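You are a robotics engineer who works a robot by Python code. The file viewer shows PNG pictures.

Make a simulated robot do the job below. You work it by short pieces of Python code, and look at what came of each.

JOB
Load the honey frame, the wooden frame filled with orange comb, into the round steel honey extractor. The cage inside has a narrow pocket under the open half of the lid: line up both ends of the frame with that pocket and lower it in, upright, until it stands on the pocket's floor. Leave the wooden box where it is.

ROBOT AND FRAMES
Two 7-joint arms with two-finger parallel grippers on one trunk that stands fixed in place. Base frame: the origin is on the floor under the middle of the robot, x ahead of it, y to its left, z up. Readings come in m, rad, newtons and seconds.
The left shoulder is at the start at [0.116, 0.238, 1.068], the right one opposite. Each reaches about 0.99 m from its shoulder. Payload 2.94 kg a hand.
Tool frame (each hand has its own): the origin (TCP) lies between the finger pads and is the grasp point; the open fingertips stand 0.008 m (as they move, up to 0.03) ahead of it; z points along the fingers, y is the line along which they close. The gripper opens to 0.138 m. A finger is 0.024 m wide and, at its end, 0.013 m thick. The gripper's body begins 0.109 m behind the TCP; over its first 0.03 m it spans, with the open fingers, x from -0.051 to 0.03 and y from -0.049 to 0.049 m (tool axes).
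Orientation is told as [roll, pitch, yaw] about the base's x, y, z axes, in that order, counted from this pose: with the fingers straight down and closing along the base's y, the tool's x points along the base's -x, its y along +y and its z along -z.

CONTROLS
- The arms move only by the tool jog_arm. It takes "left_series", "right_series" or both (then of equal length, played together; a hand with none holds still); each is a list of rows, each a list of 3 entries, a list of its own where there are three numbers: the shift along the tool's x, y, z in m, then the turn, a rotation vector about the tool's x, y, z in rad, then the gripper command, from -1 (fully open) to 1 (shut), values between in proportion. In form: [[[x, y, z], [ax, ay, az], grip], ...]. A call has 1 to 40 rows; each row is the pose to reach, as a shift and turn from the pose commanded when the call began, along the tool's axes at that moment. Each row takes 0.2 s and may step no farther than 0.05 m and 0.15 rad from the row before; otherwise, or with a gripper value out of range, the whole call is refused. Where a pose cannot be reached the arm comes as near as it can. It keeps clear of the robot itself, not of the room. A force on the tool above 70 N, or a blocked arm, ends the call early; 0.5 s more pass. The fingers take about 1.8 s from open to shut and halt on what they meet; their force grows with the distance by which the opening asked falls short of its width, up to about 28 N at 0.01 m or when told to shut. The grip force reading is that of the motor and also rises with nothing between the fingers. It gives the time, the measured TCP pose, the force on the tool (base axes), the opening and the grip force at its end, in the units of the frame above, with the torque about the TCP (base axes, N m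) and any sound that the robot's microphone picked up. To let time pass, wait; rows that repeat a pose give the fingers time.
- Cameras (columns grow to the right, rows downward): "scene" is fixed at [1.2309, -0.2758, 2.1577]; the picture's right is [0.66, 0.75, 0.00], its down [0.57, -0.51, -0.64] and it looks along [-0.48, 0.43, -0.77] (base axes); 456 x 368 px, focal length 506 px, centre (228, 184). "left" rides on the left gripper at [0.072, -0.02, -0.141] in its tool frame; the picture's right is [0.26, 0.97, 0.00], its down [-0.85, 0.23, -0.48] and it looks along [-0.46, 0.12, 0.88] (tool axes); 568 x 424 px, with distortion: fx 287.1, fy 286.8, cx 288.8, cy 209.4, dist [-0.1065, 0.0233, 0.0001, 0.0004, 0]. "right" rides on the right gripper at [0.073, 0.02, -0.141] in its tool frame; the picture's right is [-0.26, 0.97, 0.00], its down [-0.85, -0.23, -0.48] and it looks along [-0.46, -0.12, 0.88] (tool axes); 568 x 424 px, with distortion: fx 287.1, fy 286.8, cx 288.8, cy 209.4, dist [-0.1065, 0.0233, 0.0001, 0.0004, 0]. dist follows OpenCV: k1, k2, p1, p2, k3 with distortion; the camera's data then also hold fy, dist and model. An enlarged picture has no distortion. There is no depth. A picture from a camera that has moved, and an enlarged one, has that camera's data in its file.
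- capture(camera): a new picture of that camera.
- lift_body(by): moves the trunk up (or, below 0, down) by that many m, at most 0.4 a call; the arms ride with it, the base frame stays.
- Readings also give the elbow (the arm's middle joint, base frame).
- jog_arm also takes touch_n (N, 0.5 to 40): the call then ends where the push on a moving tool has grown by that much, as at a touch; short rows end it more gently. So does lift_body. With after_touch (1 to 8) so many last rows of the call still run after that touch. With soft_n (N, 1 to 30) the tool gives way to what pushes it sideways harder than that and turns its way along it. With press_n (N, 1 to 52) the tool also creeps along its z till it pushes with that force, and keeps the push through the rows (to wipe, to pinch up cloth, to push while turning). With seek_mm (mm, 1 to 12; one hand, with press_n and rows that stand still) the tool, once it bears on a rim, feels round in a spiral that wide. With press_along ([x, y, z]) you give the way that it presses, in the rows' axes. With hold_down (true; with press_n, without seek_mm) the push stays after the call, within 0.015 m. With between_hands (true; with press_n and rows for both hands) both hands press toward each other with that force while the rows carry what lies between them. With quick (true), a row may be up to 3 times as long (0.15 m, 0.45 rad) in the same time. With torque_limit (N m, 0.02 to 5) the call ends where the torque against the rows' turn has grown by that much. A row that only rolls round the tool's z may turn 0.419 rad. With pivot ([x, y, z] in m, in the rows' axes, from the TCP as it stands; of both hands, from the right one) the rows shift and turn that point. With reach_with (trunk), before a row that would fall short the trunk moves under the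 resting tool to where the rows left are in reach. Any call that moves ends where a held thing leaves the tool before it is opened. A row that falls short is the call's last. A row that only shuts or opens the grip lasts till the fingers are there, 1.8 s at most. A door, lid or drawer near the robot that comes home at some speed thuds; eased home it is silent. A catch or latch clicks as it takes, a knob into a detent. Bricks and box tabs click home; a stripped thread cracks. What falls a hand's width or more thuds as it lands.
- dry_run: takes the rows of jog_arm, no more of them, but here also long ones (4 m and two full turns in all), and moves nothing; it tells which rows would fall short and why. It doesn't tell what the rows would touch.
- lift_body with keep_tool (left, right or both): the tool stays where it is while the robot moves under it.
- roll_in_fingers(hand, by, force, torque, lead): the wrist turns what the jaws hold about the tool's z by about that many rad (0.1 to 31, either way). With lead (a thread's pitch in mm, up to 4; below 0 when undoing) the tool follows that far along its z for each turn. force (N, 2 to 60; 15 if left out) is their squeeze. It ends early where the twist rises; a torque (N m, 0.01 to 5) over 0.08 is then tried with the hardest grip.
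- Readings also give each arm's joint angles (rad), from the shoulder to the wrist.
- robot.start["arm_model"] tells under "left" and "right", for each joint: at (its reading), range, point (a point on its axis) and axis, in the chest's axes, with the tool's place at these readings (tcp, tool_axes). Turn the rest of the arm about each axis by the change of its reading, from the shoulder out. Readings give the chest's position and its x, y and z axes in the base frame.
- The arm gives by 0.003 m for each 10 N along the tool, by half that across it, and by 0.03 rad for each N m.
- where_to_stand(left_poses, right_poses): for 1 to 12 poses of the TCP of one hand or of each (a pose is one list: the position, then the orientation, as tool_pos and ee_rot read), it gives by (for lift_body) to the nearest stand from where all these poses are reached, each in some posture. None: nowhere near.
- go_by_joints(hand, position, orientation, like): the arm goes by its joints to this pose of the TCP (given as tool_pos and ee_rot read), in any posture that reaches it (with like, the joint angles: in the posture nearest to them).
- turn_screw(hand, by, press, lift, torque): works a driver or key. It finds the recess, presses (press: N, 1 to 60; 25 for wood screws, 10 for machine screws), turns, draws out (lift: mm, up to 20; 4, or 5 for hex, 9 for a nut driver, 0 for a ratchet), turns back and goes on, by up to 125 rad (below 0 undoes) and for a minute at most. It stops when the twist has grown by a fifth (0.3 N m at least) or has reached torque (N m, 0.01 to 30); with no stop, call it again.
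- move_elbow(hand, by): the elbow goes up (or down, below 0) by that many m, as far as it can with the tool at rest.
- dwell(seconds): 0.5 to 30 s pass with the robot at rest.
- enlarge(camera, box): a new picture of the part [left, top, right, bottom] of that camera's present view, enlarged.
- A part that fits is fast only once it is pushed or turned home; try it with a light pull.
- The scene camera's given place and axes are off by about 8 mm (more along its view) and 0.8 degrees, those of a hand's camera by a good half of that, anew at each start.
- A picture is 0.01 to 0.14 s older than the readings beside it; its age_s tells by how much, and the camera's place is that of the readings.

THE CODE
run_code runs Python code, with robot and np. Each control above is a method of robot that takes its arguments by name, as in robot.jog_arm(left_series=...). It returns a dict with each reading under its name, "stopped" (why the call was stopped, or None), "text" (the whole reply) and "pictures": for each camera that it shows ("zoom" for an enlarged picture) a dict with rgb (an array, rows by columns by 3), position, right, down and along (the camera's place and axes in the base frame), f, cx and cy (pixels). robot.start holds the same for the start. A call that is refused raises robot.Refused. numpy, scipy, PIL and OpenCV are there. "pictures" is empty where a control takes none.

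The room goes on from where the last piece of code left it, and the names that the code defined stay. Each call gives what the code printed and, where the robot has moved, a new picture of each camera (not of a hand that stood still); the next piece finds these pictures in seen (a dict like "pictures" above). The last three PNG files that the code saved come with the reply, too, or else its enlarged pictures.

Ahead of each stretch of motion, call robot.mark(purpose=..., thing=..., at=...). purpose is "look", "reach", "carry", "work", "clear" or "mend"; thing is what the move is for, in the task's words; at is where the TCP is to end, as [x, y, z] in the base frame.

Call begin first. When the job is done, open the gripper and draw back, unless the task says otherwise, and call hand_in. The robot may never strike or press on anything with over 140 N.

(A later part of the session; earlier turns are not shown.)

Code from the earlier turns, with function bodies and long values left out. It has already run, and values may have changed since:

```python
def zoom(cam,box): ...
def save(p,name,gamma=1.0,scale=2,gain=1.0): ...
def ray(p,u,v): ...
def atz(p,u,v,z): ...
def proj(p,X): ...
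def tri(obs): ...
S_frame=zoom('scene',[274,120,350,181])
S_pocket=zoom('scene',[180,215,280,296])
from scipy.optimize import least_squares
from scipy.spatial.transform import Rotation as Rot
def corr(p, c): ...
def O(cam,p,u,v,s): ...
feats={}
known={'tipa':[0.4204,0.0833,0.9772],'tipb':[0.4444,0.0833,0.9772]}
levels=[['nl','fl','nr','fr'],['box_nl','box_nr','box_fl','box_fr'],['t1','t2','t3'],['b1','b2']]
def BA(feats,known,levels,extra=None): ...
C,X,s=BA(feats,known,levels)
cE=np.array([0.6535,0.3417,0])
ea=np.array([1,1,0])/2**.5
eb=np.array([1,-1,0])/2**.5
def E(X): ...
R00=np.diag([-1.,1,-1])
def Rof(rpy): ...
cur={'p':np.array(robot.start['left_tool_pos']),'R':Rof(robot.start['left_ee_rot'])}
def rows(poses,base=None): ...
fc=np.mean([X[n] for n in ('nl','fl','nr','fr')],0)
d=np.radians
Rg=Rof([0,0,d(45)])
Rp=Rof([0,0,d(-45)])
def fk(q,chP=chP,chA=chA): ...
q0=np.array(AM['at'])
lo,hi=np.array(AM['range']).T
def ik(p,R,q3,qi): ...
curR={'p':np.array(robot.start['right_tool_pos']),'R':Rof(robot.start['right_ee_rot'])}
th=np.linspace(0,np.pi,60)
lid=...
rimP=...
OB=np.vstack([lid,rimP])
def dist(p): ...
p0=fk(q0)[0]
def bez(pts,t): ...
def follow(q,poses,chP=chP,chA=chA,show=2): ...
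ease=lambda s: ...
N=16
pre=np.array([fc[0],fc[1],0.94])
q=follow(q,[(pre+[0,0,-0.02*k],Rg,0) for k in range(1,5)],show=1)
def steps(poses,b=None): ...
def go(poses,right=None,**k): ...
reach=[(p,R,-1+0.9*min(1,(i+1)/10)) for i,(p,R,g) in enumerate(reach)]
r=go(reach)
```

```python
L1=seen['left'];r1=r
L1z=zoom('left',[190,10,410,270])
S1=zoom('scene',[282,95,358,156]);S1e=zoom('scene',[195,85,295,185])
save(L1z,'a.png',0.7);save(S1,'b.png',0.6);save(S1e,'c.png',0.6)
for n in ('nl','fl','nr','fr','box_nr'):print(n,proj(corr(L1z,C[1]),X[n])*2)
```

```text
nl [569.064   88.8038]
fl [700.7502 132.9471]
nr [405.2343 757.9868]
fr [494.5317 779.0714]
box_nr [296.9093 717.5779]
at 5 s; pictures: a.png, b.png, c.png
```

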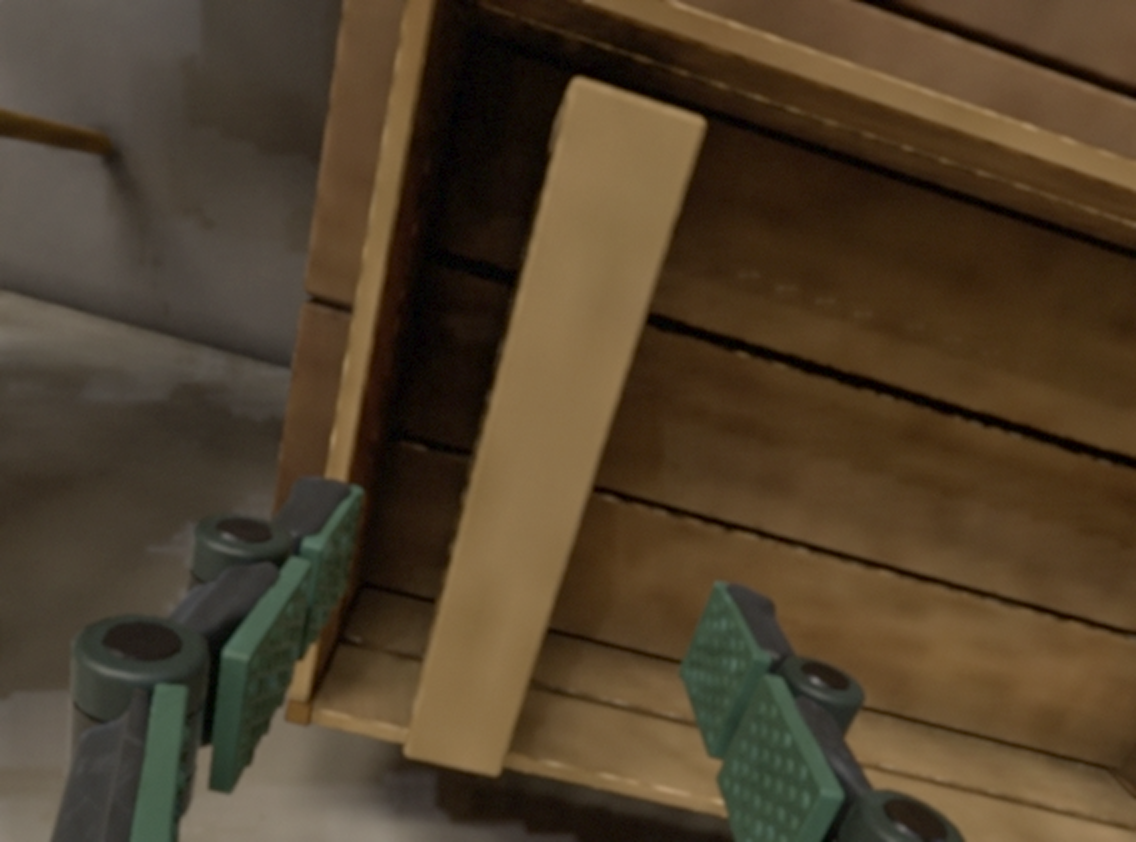

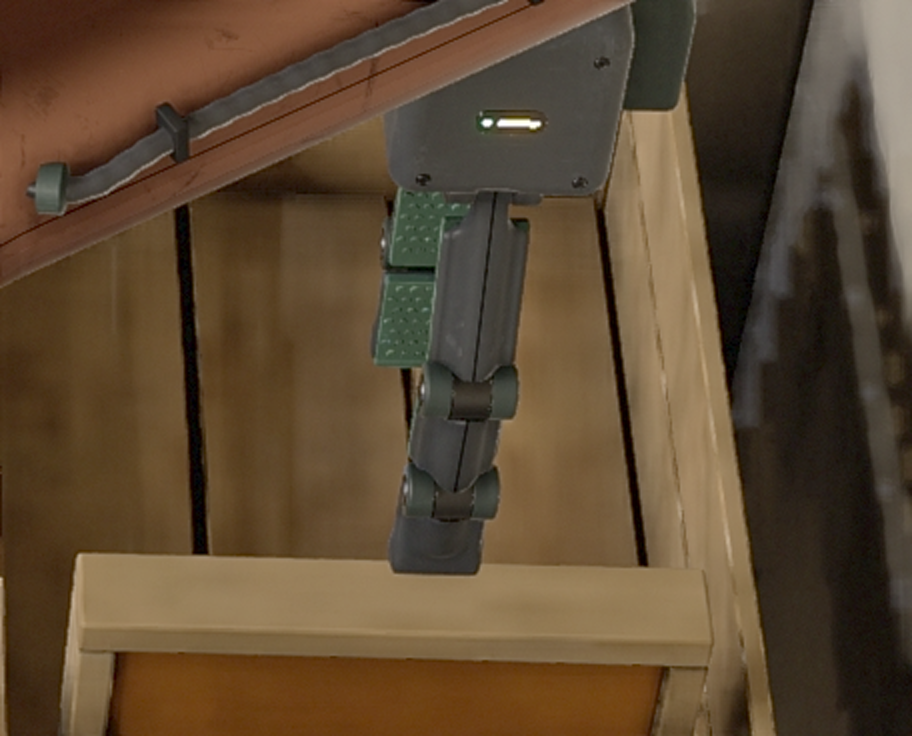

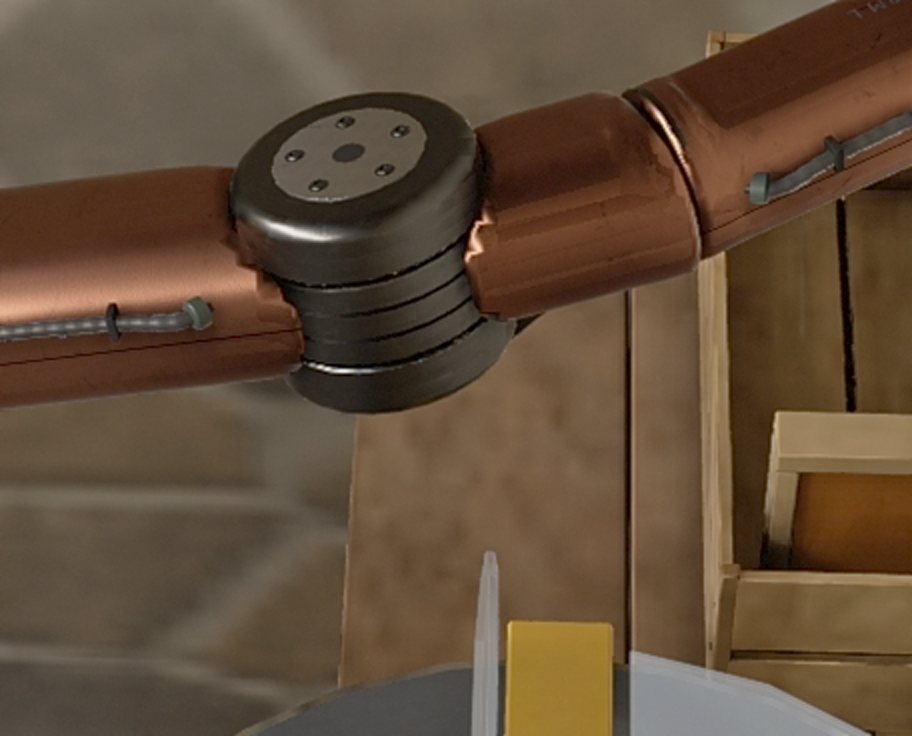

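```python
for n,b in [('nl',(575,76)),('fl',(706,120)),('nr',(404,756)),('fr',(499,776)),('box_nr',(298,713))]:
    feats[n].append(O(1,L1z,*b,2))
feats['ltip']=[O(0,S1,376,363,2),O(1,L1z,716,582,2)]
feats['ltop']=[O(0,S1,385,280,2),O(1,L1z,757,660,2)]
R1=Rof(r1['left_ee_rot']);p1=np.array(r1['left_tool_pos'])
def extra(C,X):
    t=R1.T@(X['ltip']-p1);return [(t[0]-0.012)/.001,(t[1]-0.038)/.001]
C,X,s=BA(feats,known,levels,extra)
print(C,s.cost)
for n in ('nl','fl','nr','fr','box_nl','box_nr','floor_fr','t1'):print(n,X[n],[ (proj(corr(p,C[c]),X[n])-[u,v]).round(1) for c,p,u,v in feats[n]])
print('tip',R1.T@(X['ltip']-p1),R1.T@(X['ltop']-p1))
fc=np.mean([X[n] for n in ('nl','fl','nr','fr')],0);v=X['nr']+X['fr']-X['nl']-X['fl'];fy=np.arctan2(v[1],v[0]);print(fc,np.degrees(fy),np.linalg.norm(v)/2)
# bar thickness
for dz in (0.01,0.012,0.015,0.018):print(dz,proj(corr(S_frame,C[0]),X['nl']-[0,0,dz])*2)
q1=np.array(r1['left_joint angles']);chP1=np.array(r1['chest position']);chA1=np.array(r1['chest axes']).T
_,_,pts,axs=fk(q1,chP1,chA1)
for s_ in (-.07,-.06,-.05,0.05,0.06,.07):print(s_,proj(corr(S1e,C[0]),pts[3]+axs[3]*s_)*2)
q=follow(q1,[(pre+[0,0,-0.02*k],Rg,0) for k in range(1,5)],chP1,chA1,show=4)
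_,_,pts,axs=fk(q,chP1,chA1)
def cyl(c,a,rad,h):
    w=OB-c;t=w@a;rr=np.linalg.norm(w-np.outer(t,a),axis=1)
    return np.hypot(np.maximum(abs(t)-h,0),np.maximum(rr-rad,0)).min()
print('elbow clr',cyl(pts[3],axs[3],0.046,0.06),'fore',cyl(pts[4]+axs[4]*.04,axs[4],0.04,0.05))
# lid silhouette
o,dv=ray(corr(S1e,C[0]),490/2,550/2);oo=E(o);dd=np.array([dv@ea,dv@eb,dv[2]])
for zc in (0.96,0.97,0.98):
    w=np.array([0,zc])-oo[1:];u=dd[1:]/np.linalg.norm(dd[1:]);print(zc,abs(w[0]*u[1]-w[1]*u[0]))
```

```text
[[-0.0055 -0.0018  0.0068  0.011  -0.002   0.0153]
 [-0.0008 -0.0018 -0.0021 -0.0004 -0.0005 -0.0031]
 [ 0.0006  0.0021 -0.0011  0.002   0.     -0.0005]] 13.443847404466785
nl [0.4056 0.7373 0.854 ] [array([-1.1, -0.1]), array([0.4, 0.3]), array([-0.1,  0. ])]
fl [0.3839 0.7592 0.8545] [array([ 0.3, -0.3]), array([-0.9, -0.3]), array([0.1, 0.1])]
nr [0.5385 0.8706 0.8544] [array([ 1.4, -0.4]), array([-1.5,  0.4]), array([ 0.5, -0.2])]
fr [0.5168 0.8924 0.8542] [array([-0.4, -0. ]), array([ 0.8, -0.2]), array([-0.3, -0. ])]
box_nl [0.4189 0.694  0.8138] [array([0. , 0.3]), array([ 0.1, -0.1])]
box_nr [0.5821 0.8571 0.8141] [array([-0.6,  1. ]), array([ 0.2, -0.6]), array([-0. ,  0.4])]
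floor_fr [0.2929 1.1423 0.7059] [array([-0.1,  0.2]), array([0.2, 0.1])]
t1 [-0.0375  0.8787  0.6967] [array([ 0.9, -0.4]), array([-0.6, -0.6])]
tip [0.0114 0.0376 0.0272] [ 0.0109  0.0391 -0.0054]
[0.4612 0.8148 0.8542] 45.062214888399716 0.18822407667082322
0.01 [174.5542 349.7457]
0.012 [174.0266 354.4037]
0.015 [173.2368 361.3761]
0.018 [172.449  368.3312]
-0.07 [414.5587 380.845 ]
-0.06 [409.5252 361.6548]
-0.05 [404.4491 342.3024]
0.05 [351.2225 139.3773]
0.06 [345.6402 118.0947]
0.07 [340.0081  96.6224]
[0.463 0.817 0.86 ] [ 1.72  0.96  1.94  0.74 -1.73 -1.6  -0.54] elbow [0.412 0.474 1.102] 0.095 upper 0.155 fore 0.13
elbow clr 0.02423572265018418 fore 0.039494366287191905
0.96 0.20841216829140718
0.97 0.2015502344743082
0.98 0.1946883006572092
at 5 s; pictures: none, as the robot has not moved
```

```python
off=cur['p']-p1
gp=np.array([fc[0],fc[1],0.861])+off
a0=cur['p'].copy();Rg=cur['R']
N=6
ps=[(a0+(gp-a0)*ease((i+1)/N),Rg,-0.1+0.3*(i+1)/N) for i in range(N)]+[(gp,Rg,0.25),(gp,Rg,1.0)]
robot.mark(purpose='reach',thing='honey frame',at=[float(x) for x in gp])
r=go(ps);r2=r
save(zoom('scene',[274,110,350,171]),'a.png',0.6)
```

```text
t: 7.0
left_tool_pos: [0.4615, 0.8151, 0.8621]
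left_ee_rot: [-0.001, 0.002, 0.786]
left_wrist_force: [0.1, 1.4, -0.1]
left_mean force: [0.35, 0.45, 0.29]
left_wrist_torque: [0.06, -0.02, 0.0]
left_finger_gap: 0.0317
left_finger_force: 25.7
left_joint angles: [1.731, 0.951, 1.939, 0.757, -1.738, -1.6, -0.543]
left_elbow: [0.4118, 0.4702, 1.1019]
right_tool_pos: [0.4326, 0.0145, 0.9849]
right_ee_rot: [0.0, 0.002, 0.002]
right_wrist_force: [0.4, 0.9, 0.6]
right_mean force: [0.08, -0.05, 0.06]
right_wrist_torque: [-0.01, 0.0, 0.01]
right_finger_gap: 0.138
right_finger_force: 0.0
right_joint angles: [1.847, 0.663, -0.949, 1.817, -1.316, 1.88, -1.525]
right_elbow: [0.4831, -0.308, 1.13]
left joints allow a turn about the tool's z of: [2.443, -3.491]
trunk travel left (down, up): [-0.212, 0.522]
chest position: [0.0742, 0.0013, 1.042]
chest axes: [[0.979, -0.0001, -0.2037], [0.0, 1.0, -0.0005], [0.2037, 0.0005, 0.979]]
at 7 s; pictures: scene, left, a.png
```

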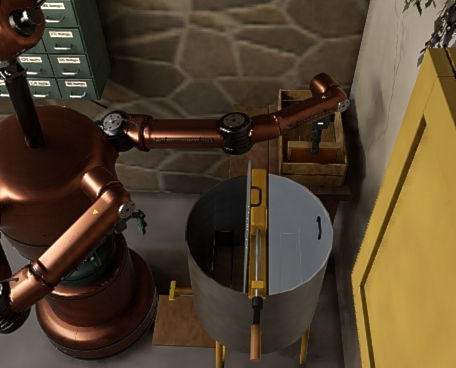

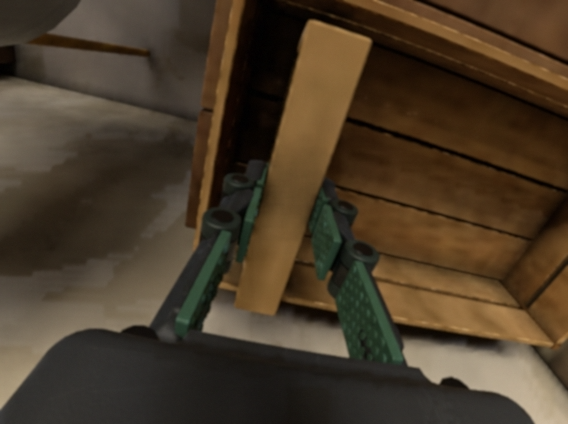

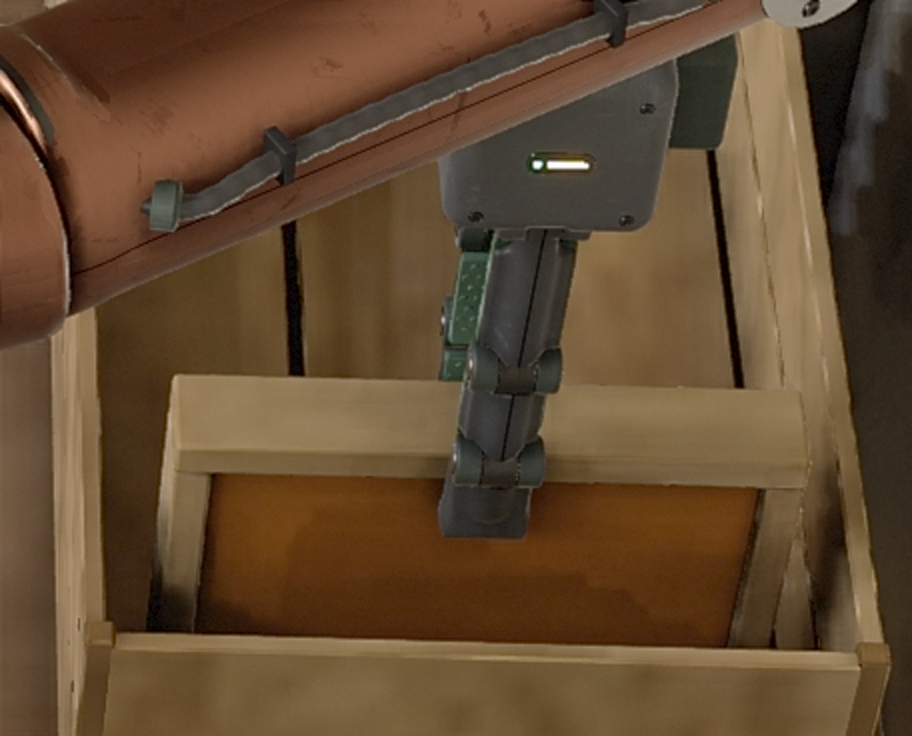

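```python
L2=seen['left'];L2z=zoom('left',[190,0,420,330])
def B(a,b,z):return cE+ea*a+eb*b+np.array([0,0,z])
g0=cur['p'].copy();e0=E(g0);print(e0)
seg1=[g0+[0,0,t] for t in np.linspace(0,0.115,30)]
ctrl=[B(e0[0],e0[1],g0[2]+0.115),B(e0[0],e0[1],1.09),B(0.03,-0.47,1.17),B(-0.17,-0.45,1.19),B(-0.125,-0.27,1.18),B(-0.108,-0.1,1.175),B(-0.108,0,1.17)]
seg2=[bez(ctrl,t) for t in np.linspace(0,1,200)[1:]]
W=np.array(seg1+seg2);Ls=np.r_[0,np.cumsum(np.linalg.norm(np.diff(W,axis=0),axis=1))]
N=34
vel=np.minimum(1,np.minimum((np.arange(N)+.7)/6,(N-np.arange(N)-.5)/6));ss=np.cumsum(vel)/vel.sum()*Ls[-1]
carry=[]
for s_ in ss:
    p=np.array([np.interp(s_,Ls,W[:,k]) for k in range(3)])
    t=np.clip((s_-0.15)/(0.68-0.15),0,1);t=0.5*t+0.5*ease(t)
    carry.append((p,Rof([0,0,d(45.2-90.2*t)]),1.0))
rgt=[(curR['p']+np.array([0,-0.16,0])*ease(np.clip((i-6)/18,0,1)),curR['R'],-1) for i in range(N)]
FP=np.array([[x,y,z] for x in np.linspace(-.094,.094,9) for y in (-.016,.016) for z in np.linspace(0.008,0.158,7)])
for p,R,g in carry[1::2]:
    print(E(p).round(3),np.degrees(Rot.from_matrix(R@R00.T).as_euler('xyz')[2]).round(0),round(min(dist(p+R@f) for f in FP),3))
print(Ls[-1],steps(carry),robot.dry_run(left_series=rows(carry),right_series=rows(rgt,curR))['text'])
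q=follow(np.array(r2['left_joint angles']),carry,show=3)
q=follow(q,[(B(-0.108,0,z),Rp,1) for z in np.linspace(1.15,0.875,12)],show=3)
```

```text
[ 0.2005 -0.4705  0.8598]
[ 0.201 -0.471  0.872] 45.0 0.277
[ 0.201 -0.471  0.905] 45.0 0.265
[ 0.201 -0.471  0.959] 45.0 0.249
[ 0.19  -0.47   1.019] 44.0 0.242
[ 0.151 -0.468  1.067] 37.0 0.243
[ 0.101 -0.462  1.103] 26.0 0.233
[ 0.047 -0.448  1.13 ] 14.0 0.189
[-0.007 -0.425  1.151] 1.0 0.126
[-0.054 -0.388  1.166] -12.0 0.075
[-0.088 -0.337  1.174] -24.0 0.036
[-0.107 -0.278  1.177] -35.0 0.039
[-0.115 -0.217  1.177] -43.0 0.039
[-0.115 -0.155  1.176] -45.0 0.039
[-0.112 -0.093  1.174] -45.0 0.036
[-0.109 -0.041  1.172] -45.0 0.046
[-0.108 -0.01   1.171] -45.0 0.056
[-0.108  0.     1.17 ] -45.0 0.056
0.8748342630198416 [np.float64(0.031022393068330135), 0.11500718035282534] every row is in reach
[0.463 0.816 0.886] [ 1.76  0.98  1.91  0.72 -1.75 -1.63 -0.52] elbow [0.407 0.474 1.116] 0.105 upper 0.166 fore 0.143
[0.463 0.816 0.959] [ 1.87  1.04  1.83  0.61 -1.8  -1.73 -0.47] elbow [0.39  0.482 1.154] 0.14 upper 0.187 fore 0.173
[0.443 0.796 1.045] [ 2.05  1.04  1.71  0.62 -1.87 -1.84 -0.56] elbow [0.38  0.469 1.203] 0.172 upper 0.209 fore 0.204
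[0.398 0.739 1.103] [ 2.18  0.89  1.57  0.94 -1.96 -1.88 -1.  ] elbow [0.399 0.412 1.244] 0.177 upper 0.218 fore 0.211
[0.358 0.665 1.141] [ 2.29  0.71  1.49  1.24 -2.07 -1.89 -1.48] elbow [0.411 0.345 1.274] 0.196 upper 0.237 fore 0.22
[0.341 0.578 1.166] [ 2.37  0.5   1.45  1.48 -2.19 -1.89 -1.88] elbow [0.414 0.262 1.295] 0.235 upper 0.269 fore 0.236
[0.365 0.489 1.176] [ 2.43  0.27  1.48  1.62 -2.24 -1.93 -2.1 ] elbow [0.409 0.173 1.294] 0.285 upper 0.285 fore 0.256
[0.419 0.414 1.177] [ 2.45  0.08  1.55  1.62 -2.19 -1.99 -2.12] elbow [0.398 0.104 1.278] 0.327 upper 0.292 fore 0.275
[0.486 0.349 1.175] [ 2.53 -0.04  1.72  1.52 -2.14 -1.99 -1.86] elbow [0.373 0.059 1.277] 0.349 upper 0.308 fore 0.274
[0.547 0.294 1.172] [ 2.56 -0.08  1.86  1.36 -2.07 -1.99 -1.6 ] elbow [0.362 0.042 1.275] 0.358 upper 0.315 fore 0.266
[0.575 0.267 1.17 ] [ 2.57 -0.09  1.92  1.27 -2.04 -1.99 -1.48] elbow [0.361 0.04  1.274] 0.359 upper 0.316 fore 0.262
[0.577 0.265 1.1  ] [ 2.51 -0.18  1.95  1.44 -1.99 -1.88 -1.54] elbow [0.366 0.015 1.24 ] 0.341 upper 0.307 fore 0.196
[0.577 0.265 1.025] [ 2.44 -0.26  1.99  1.58 -1.92 -1.77 -1.6 ] elbow [ 0.371 -0.003  1.204] 0.322 upper 0.299 fore 0.129
[0.577 0.265 0.95 ] [ 2.36 -0.33  2.04  1.67 -1.84 -1.66 -1.63] elbow [ 0.376 -0.015  1.167] 0.302 upper 0.287 fore 0.079
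[0.577 0.265 0.875] [ 2.27 -0.38  2.1   1.73 -1.74 -1.56 -1.66] elbow [ 0.381 -0.021  1.131] 0.283 upper 0.273 fore 0.072
at 7 s; pictures: scene, 039_zoom.png
```

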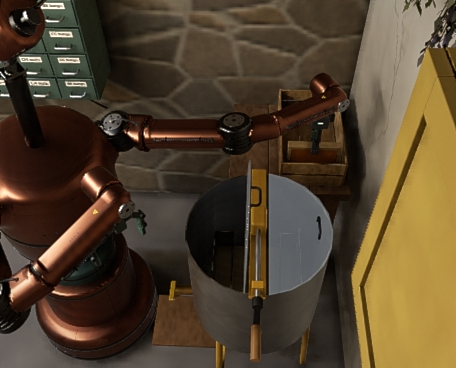

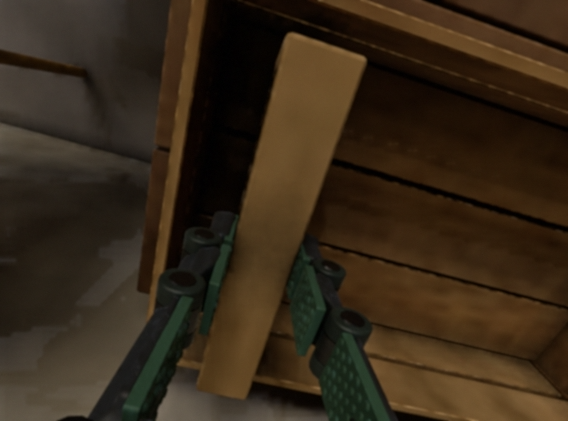

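```python
rgt=[(curR['p']+np.array([0,-0.19,0])*ease(np.clip((i-6)/18,0,1)),curR['R'],-1) for i in range(N)]
t=robot.dry_run(left_series=rows(carry),right_series=rows(rgt,curR))['text'];print(t)
assert 'every row' in t
robot.mark(purpose='carry',thing='honey frame',at=[0.577,0.265,0.878])
r=go(carry,rgt);r3=r
S3=zoom('scene',[180,160,280,296]);L3z=zoom('left',[150,0,420,260])
save(S3,'a.png',0.5,3);save(L3z,'b.png',0.5)
```

```text
every row is in reach
t: 14.6
left_tool_pos: [0.577, 0.2646, 1.1704]
left_ee_rot: [-0.003, 0.003, -0.783]
left_wrist_force: [0.3, 0.6, -4.0]
left_wrist_torque: [-0.01, -0.03, 0.03]
left_finger_gap: 0.0317
left_finger_force: 27.6
left_joint angles: [2.628, -0.072, 2.025, 1.265, -2.108, -1.937, -1.436]
left_elbow: [0.3465, 0.0419, 1.288]
right_tool_pos: [0.4305, -0.1753, 0.9851]
right_ee_rot: [0.0, 0.002, 0.002]
right_wrist_force: [-0.2, 0.5, 0.4]
right_wrist_torque: [0.03, 0.0, 0.01]
right_finger_gap: 0.138
right_finger_force: 0.0
right_joint angles: [1.761, 1.276, -0.986, 2.077, -1.168, 1.792, -1.868]
right_elbow: [0.3645, -0.5016, 1.1551]
left joints allow a turn about the tool's z of: [1.745, -4.363]
right joints allow a turn about the tool's z of: [5.061, -1.222]
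trunk travel left (down, up): [-0.212, 0.522]
chest position: [0.0746, 0.0, 1.041]
chest axes: [[0.979, 0.0, -0.2037], [0.0, 1.0, 0.0001], [0.2037, -0.0001, 0.979]]
at 15 s; pictures: scene, right, left, a.png, b.png
```

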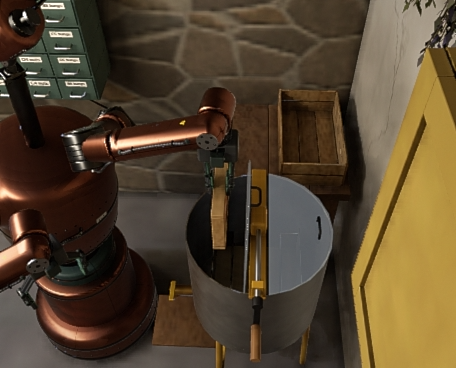

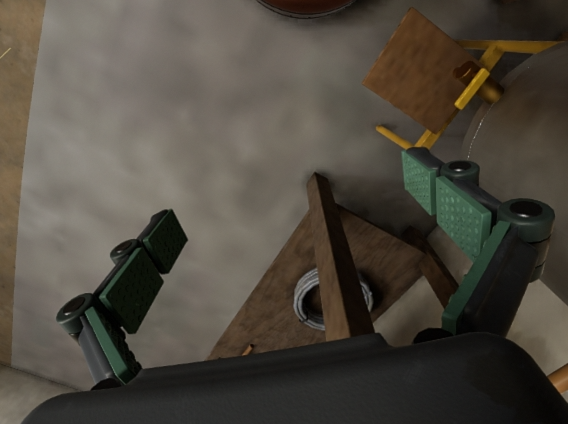

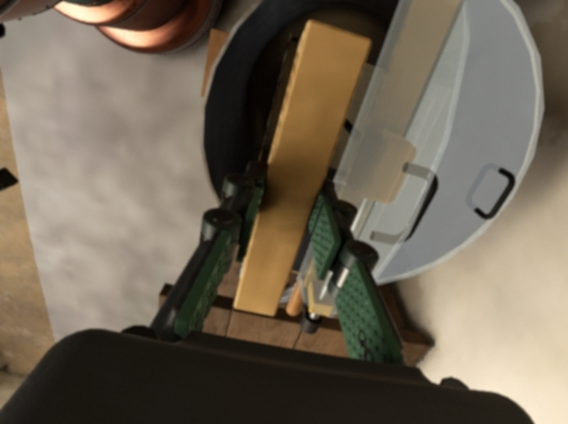

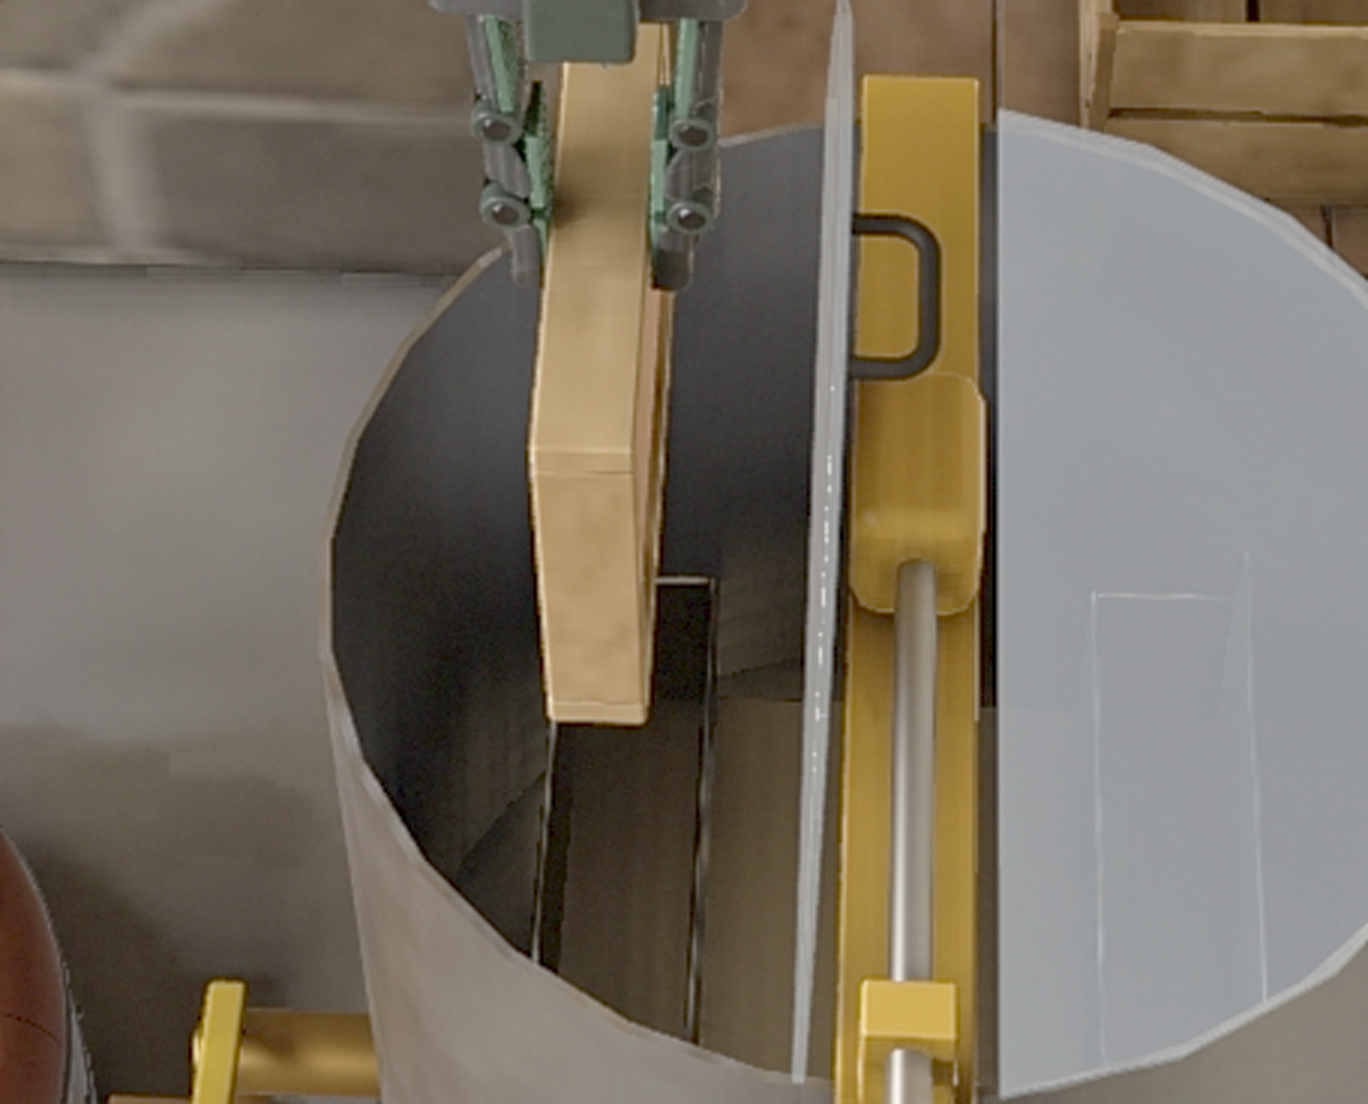

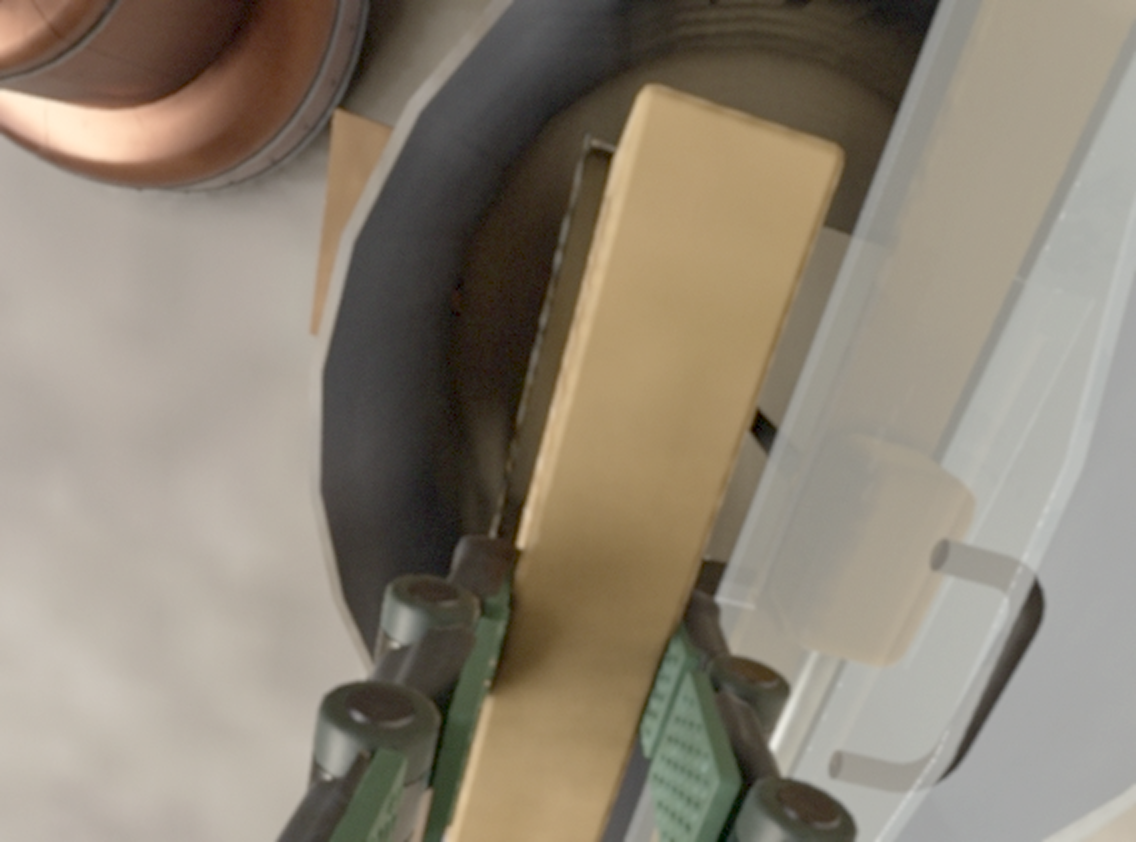

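```python
L3=seen['left'];R3=seen['right']
L3c=zoom('left',[255,5,350,76]);save(L3c,'a.png',0.45)
p3=np.array(r3['left_tool_pos']);R3t=Rof(r3['left_ee_rot']);print('tcp',E(p3))
Lc=corr(L3z,C[1])
print('outer wall',[E(atz(Lc,u/2,v/2,0.837)) for u,v in [(588,134),(545,315),(494,533)]])
print('end wall',[E(atz(Lc,u/2,v/2,0.807)) for u,v in [(595,143),(613,149)]])
print('floor plate',[E(atz(Lc,u/2,v/2,0.722)) for u,v in [(828,228),(712,560)]])
Xo,e=tri([(Lc,588/2,134/2),(corr(S_pocket,C[0]),325/2,95/2)]);print('outer corner',E(Xo),e)
Sc=corr(S3,C[0])
for f in ([-.094,-.016,.008],[-.094,.016,.008],[-.094,-.016,.157],[-.094,.016,.157]):print(f,proj(Sc,p3+R3t@f)*3)
print('top bar in tool',[R3t.T@(atz(Lc,u/2,v/2,p3[2]-0.008)-p3) for u,v in [(645,81),(846,149)]],[R3t.T@(atz(corr(L3,C[1]),u,v,p3[2]-0.008)-p3) for u,v in [(234,309),(276,317)]])
print('near',[E(atz(corr(S_pocket,C[0]),u/2,v/2,z)) for u,v,z in [(325,95,.837),(289,570,.837),(488,151,.807),(462,665,.807)]])
save(zoom('scene',[180,80,270,200]),'b.png',0.6,3)
```

```text
tcp [-0.1086  0.0004  1.1704]
outer wall [array([-0.1379, -0.1095,  0.837 ]), array([-0.138 , -0.0286,  0.837 ]), array([-0.1375,  0.0909,  0.837 ])]
end wall [array([-0.134, -0.109,  0.807]), array([-0.1246, -0.1089,  0.807 ])]
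floor plate [array([ 0.0133, -0.1103,  0.722 ]), array([0.0167, 0.1084, 0.722 ])]
outer corner [-0.1377 -0.1096  0.8363] [0.0003, 0.0003]
[-0.094, -0.016, 0.008] [532.3709 447.1728]
[-0.094, 0.016, 0.008] [638.0729 450.7395]
[-0.094, -0.016, 0.157] [547.5676 718.5787]
[-0.094, 0.016, 0.157] [644.4151 722.089 ]
top bar in tool [array([ 0.0949, -0.0179,  0.0083]), array([0.0948, 0.0137, 0.0082])] [array([-0.0971, -0.0177,  0.0078]), array([-0.0968,  0.0149,  0.0077])]
near [array([-0.1373, -0.1091,  0.837 ]), array([-0.1363,  0.0813,  0.837 ]), array([-0.0798, -0.1087,  0.807 ]), array([-0.0794,  0.0969,  0.807 ])]
at 15 s; pictures: a.png, b.png
```

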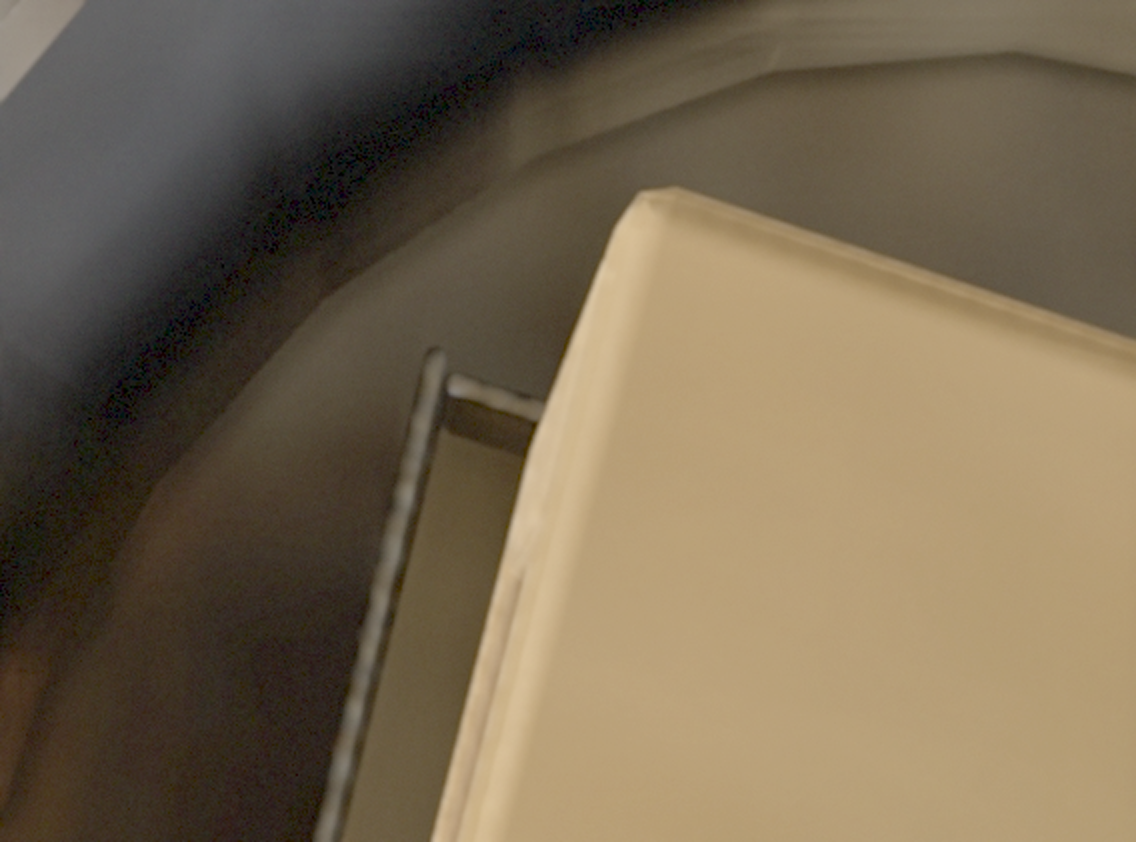

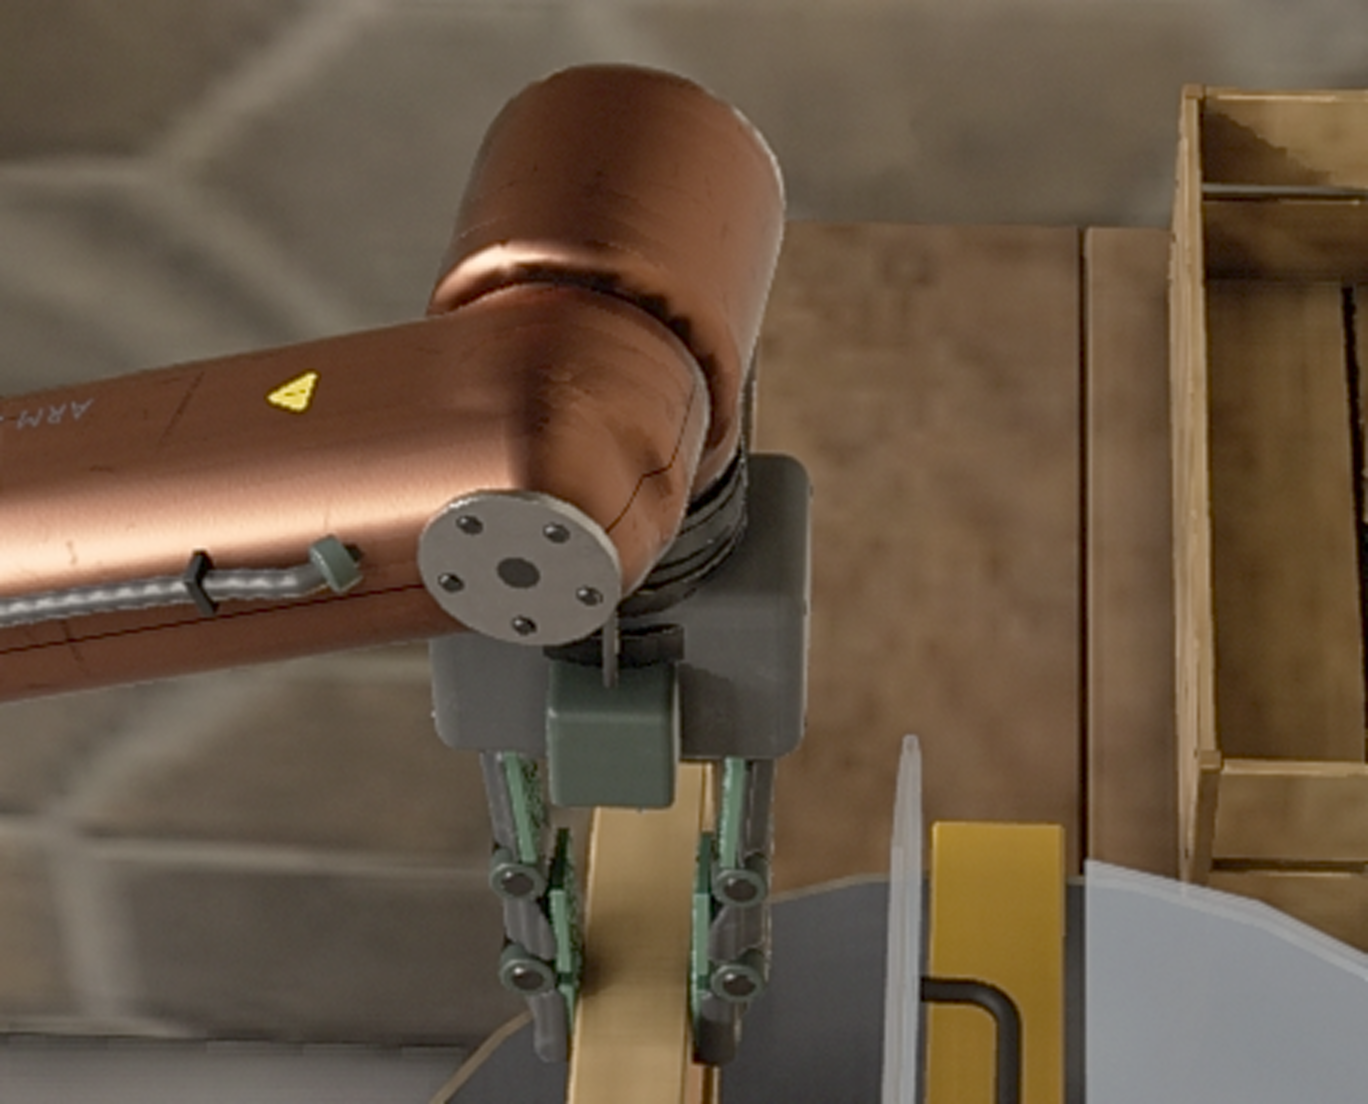

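```python
off=cur['p']-p3
a0=cur['p'].copy();t1=B(-0.1083,-0.001,0.90)+off;Rp=cur['R']
N=15
ps=[(a0+(t1-a0)*ease(((i+1)/N)**0.85),Rp,1.0) for i in range(N)]
ps2=[(t1+[0,0,-0.004*k],Rp,1.0) for k in range(1,10)]
t=robot.dry_run(left_series=rows(ps+ps2))['text'];print(t,steps(ps))
assert 'every row' in t
robot.mark(purpose='carry',thing='honey frame',at=[0.576,0.266,0.879])
r=go(ps)
if not r['stopped'] and np.linalg.norm(np.array(r['left_wrist_force'])-[0,0,-4])<2.5:
    r=go(ps2,touch_n=3.0)
r4=r
save(zoom('scene',[180,190,280,296]),'a.png',0.5,3);L4z=zoom('left',[170,0,430,330]);save(L4z,'b.png',0.5)
```

```text
every row is in reach [np.float64(0.026099434519509416), 0]
t: 18.0
left_tool_pos: [0.5748, 0.266, 0.9023]
left_ee_rot: [-0.003, 0.001, -0.783]
left_wrist_force: [0.8, 0.1, -3.9]
left_wrist_torque: [-0.01, 0.0, -0.02]
left_finger_gap: 0.0315
left_finger_force: 27.7
left_joint angles: [2.372, -0.332, 2.178, 1.721, -1.831, -1.529, -1.634]
left_elbow: [0.3725, -0.0163, 1.164]
right_tool_pos: [0.4312, -0.1742, 0.9861]
right_ee_rot: [0.0, 0.002, 0.002]
right_wrist_force: [0.0, 0.6, 0.2]
right_wrist_torque: [0.03, -0.02, 0.02]
right_finger_gap: 0.138
right_finger_force: 0.2
right_joint angles: [1.761, 1.276, -0.986, 2.079, -1.168, 1.791, -1.868]
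right_elbow: [0.3684, -0.5071, 1.1534]
left joints allow a turn about the tool's z of: [1.396, -4.538]
trunk travel left (down, up): [-0.212, 0.522]
chest position: [0.0745, 0.0, 1.0415]
chest axes: [[0.9791, 0.0, -0.2032], [0.0, 1.0, 0.0001], [0.2032, -0.0001, 0.9791]]
t: 20.1
left_tool_pos: [0.5768, 0.2651, 0.8776]
left_ee_rot: [-0.003, 0.003, -0.783]
left_wrist_force: [-0.6, 0.7, -4.9]
left_wrist_torque: [0.03, 0.01, -0.01]
left_finger_gap: 0.0315
left_finger_force: 27.6
left_joint angles: [2.342, -0.342, 2.199, 1.73, -1.799, -1.492, -1.637]
left_elbow: [0.3756, -0.0164, 1.1552]
right_tool_pos: [0.4312, -0.1742, 0.9858]
right_ee_rot: [0.0, 0.002, 0.002]
right_wrist_force: [-0.1, 0.6, 0.5]
right_wrist_torque: [0.0, 0.01, -0.01]
right_finger_gap: 0.138
right_finger_force: 0.0
right_joint angles: [1.759, 1.276, -0.988, 2.079, -1.169, 1.791, -1.868]
right_elbow: [0.3684, -0.5071, 1.1534]
left joints allow a turn about the tool's z of: [1.396, -4.538]
trunk travel left (down, up): [-0.213, 0.521]
chest position: [0.0735, 0.0003, 1.0418]
chest axes: [[0.9792, 0.0001, -0.2028], [-0.0001, 1.0, 0.0001], [0.2028, -0.0001, 0.9792]]
stopped in row 8 (left hand): the force on the tool changed by as much as was asked; the commanded pose now lies on the row's line, as far along as the tool got
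at 20 s; pictures: scene, left, a.png, b.png
```

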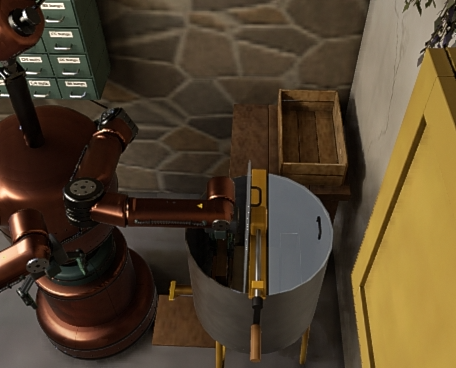

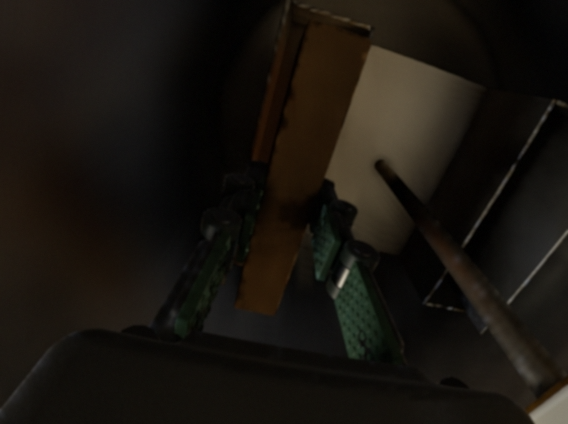

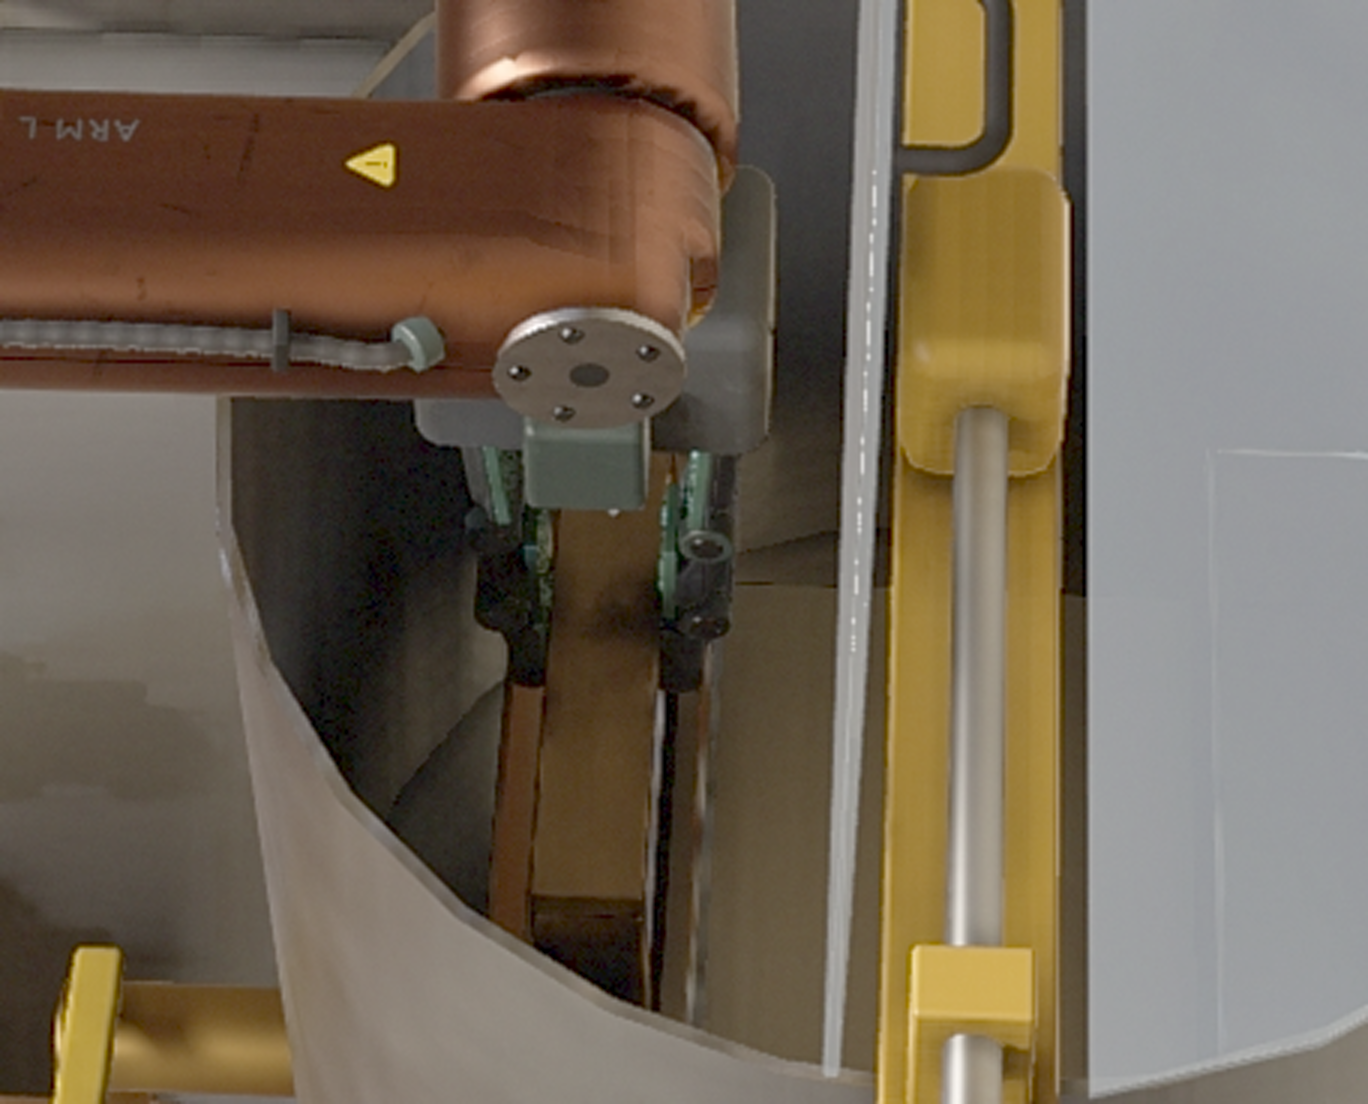

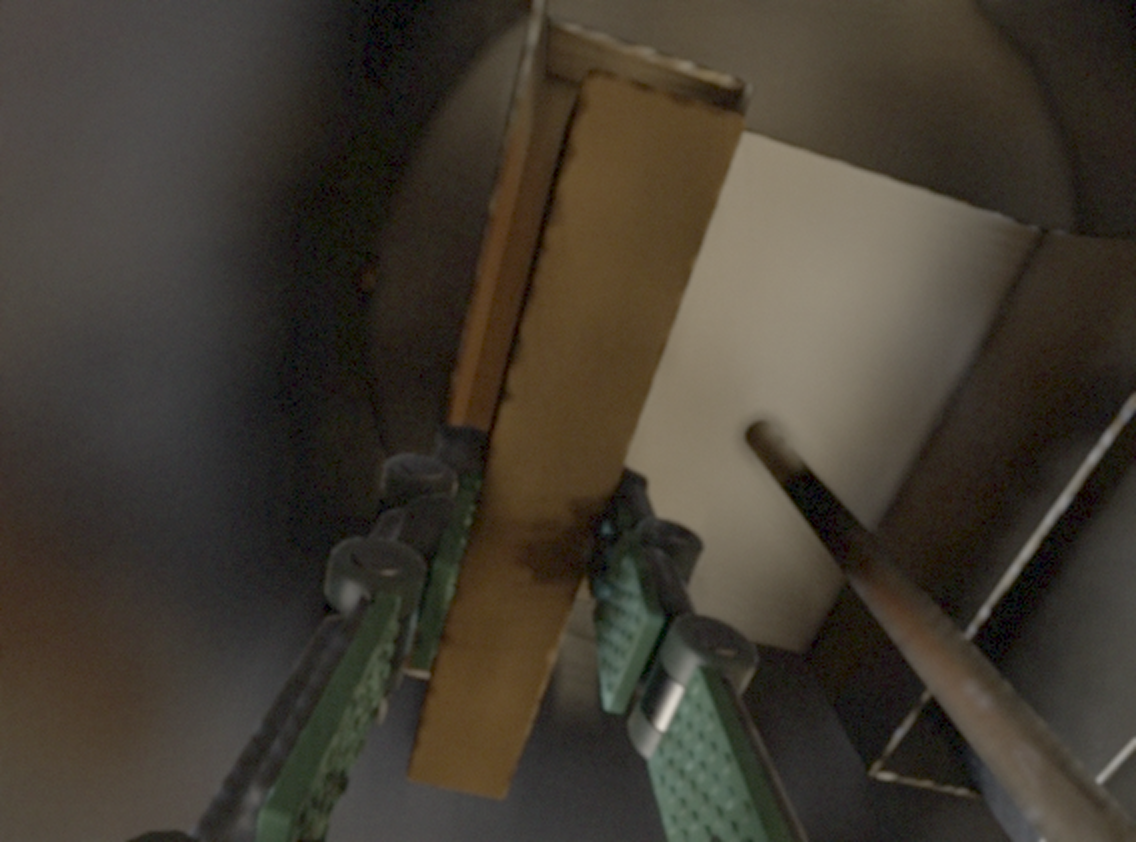

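```python
p4=np.array(r4['left_tool_pos']);R4=Rof(r4['left_ee_rot']);print(E(p4))
Lc4=corr(L4z,C[1])
for z in (0.71,0.715,0.72,0.725):print(z,[E(atz(Lc4,u/2,v/2,z))[:2] for u,v in [(548,78),(1043,230),(808,655),(760,436)]])
print([R4.T@(atz(Lc4,u/2,v/2,p4[2]-0.008)-p4) for u,v in [(590,70),(745,115),(408,778),(505,799)]])
Xf,e=tri([(Lc4,548/2,78/2),(corr(S_pocket,C[0]),340/2,280/2)]);print('floor corner',E(Xf),e)
L4=seen['left']
a=np.hstack([L3['rgb'][0:340,200:400],(255*(L4['rgb'][0:340,200:400]/255.)**0.5).astype(np.uint8)]);save(a,'a.png',1,3)
save(zoom('left',[275,0,385,80]),'b.png',0.45)
```

```text
[-0.1084 -0.0001  0.8776]
0.71 [array([-0.1363, -0.1063]), array([ 0.0755, -0.1109]), array([0.0804, 0.1158]), array([0.0001, 0.0031])]
0.715 [array([-0.1362, -0.1059]), array([ 0.0722, -0.1103]), array([0.077 , 0.1128]), array([-0.002 ,  0.0019])]
0.72 [array([-0.1361, -0.1054]), array([ 0.0689, -0.1097]), array([0.0736, 0.1097]), array([-0.0041,  0.0006])]
0.725 [array([-0.136 , -0.1049]), array([ 0.0656, -0.1092]), array([0.0702, 0.1066]), array([-0.0062, -0.0007])]
[array([ 0.0937, -0.0176,  0.0083]), array([0.0947, 0.0127, 0.0082]), array([-0.0947, -0.0173,  0.0078]), array([-0.0956,  0.0139,  0.0077])]
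floor corner [-0.1354 -0.1048  0.7266] [0.0006, 0.0006]
at 20 s; pictures: a.png, b.png
```

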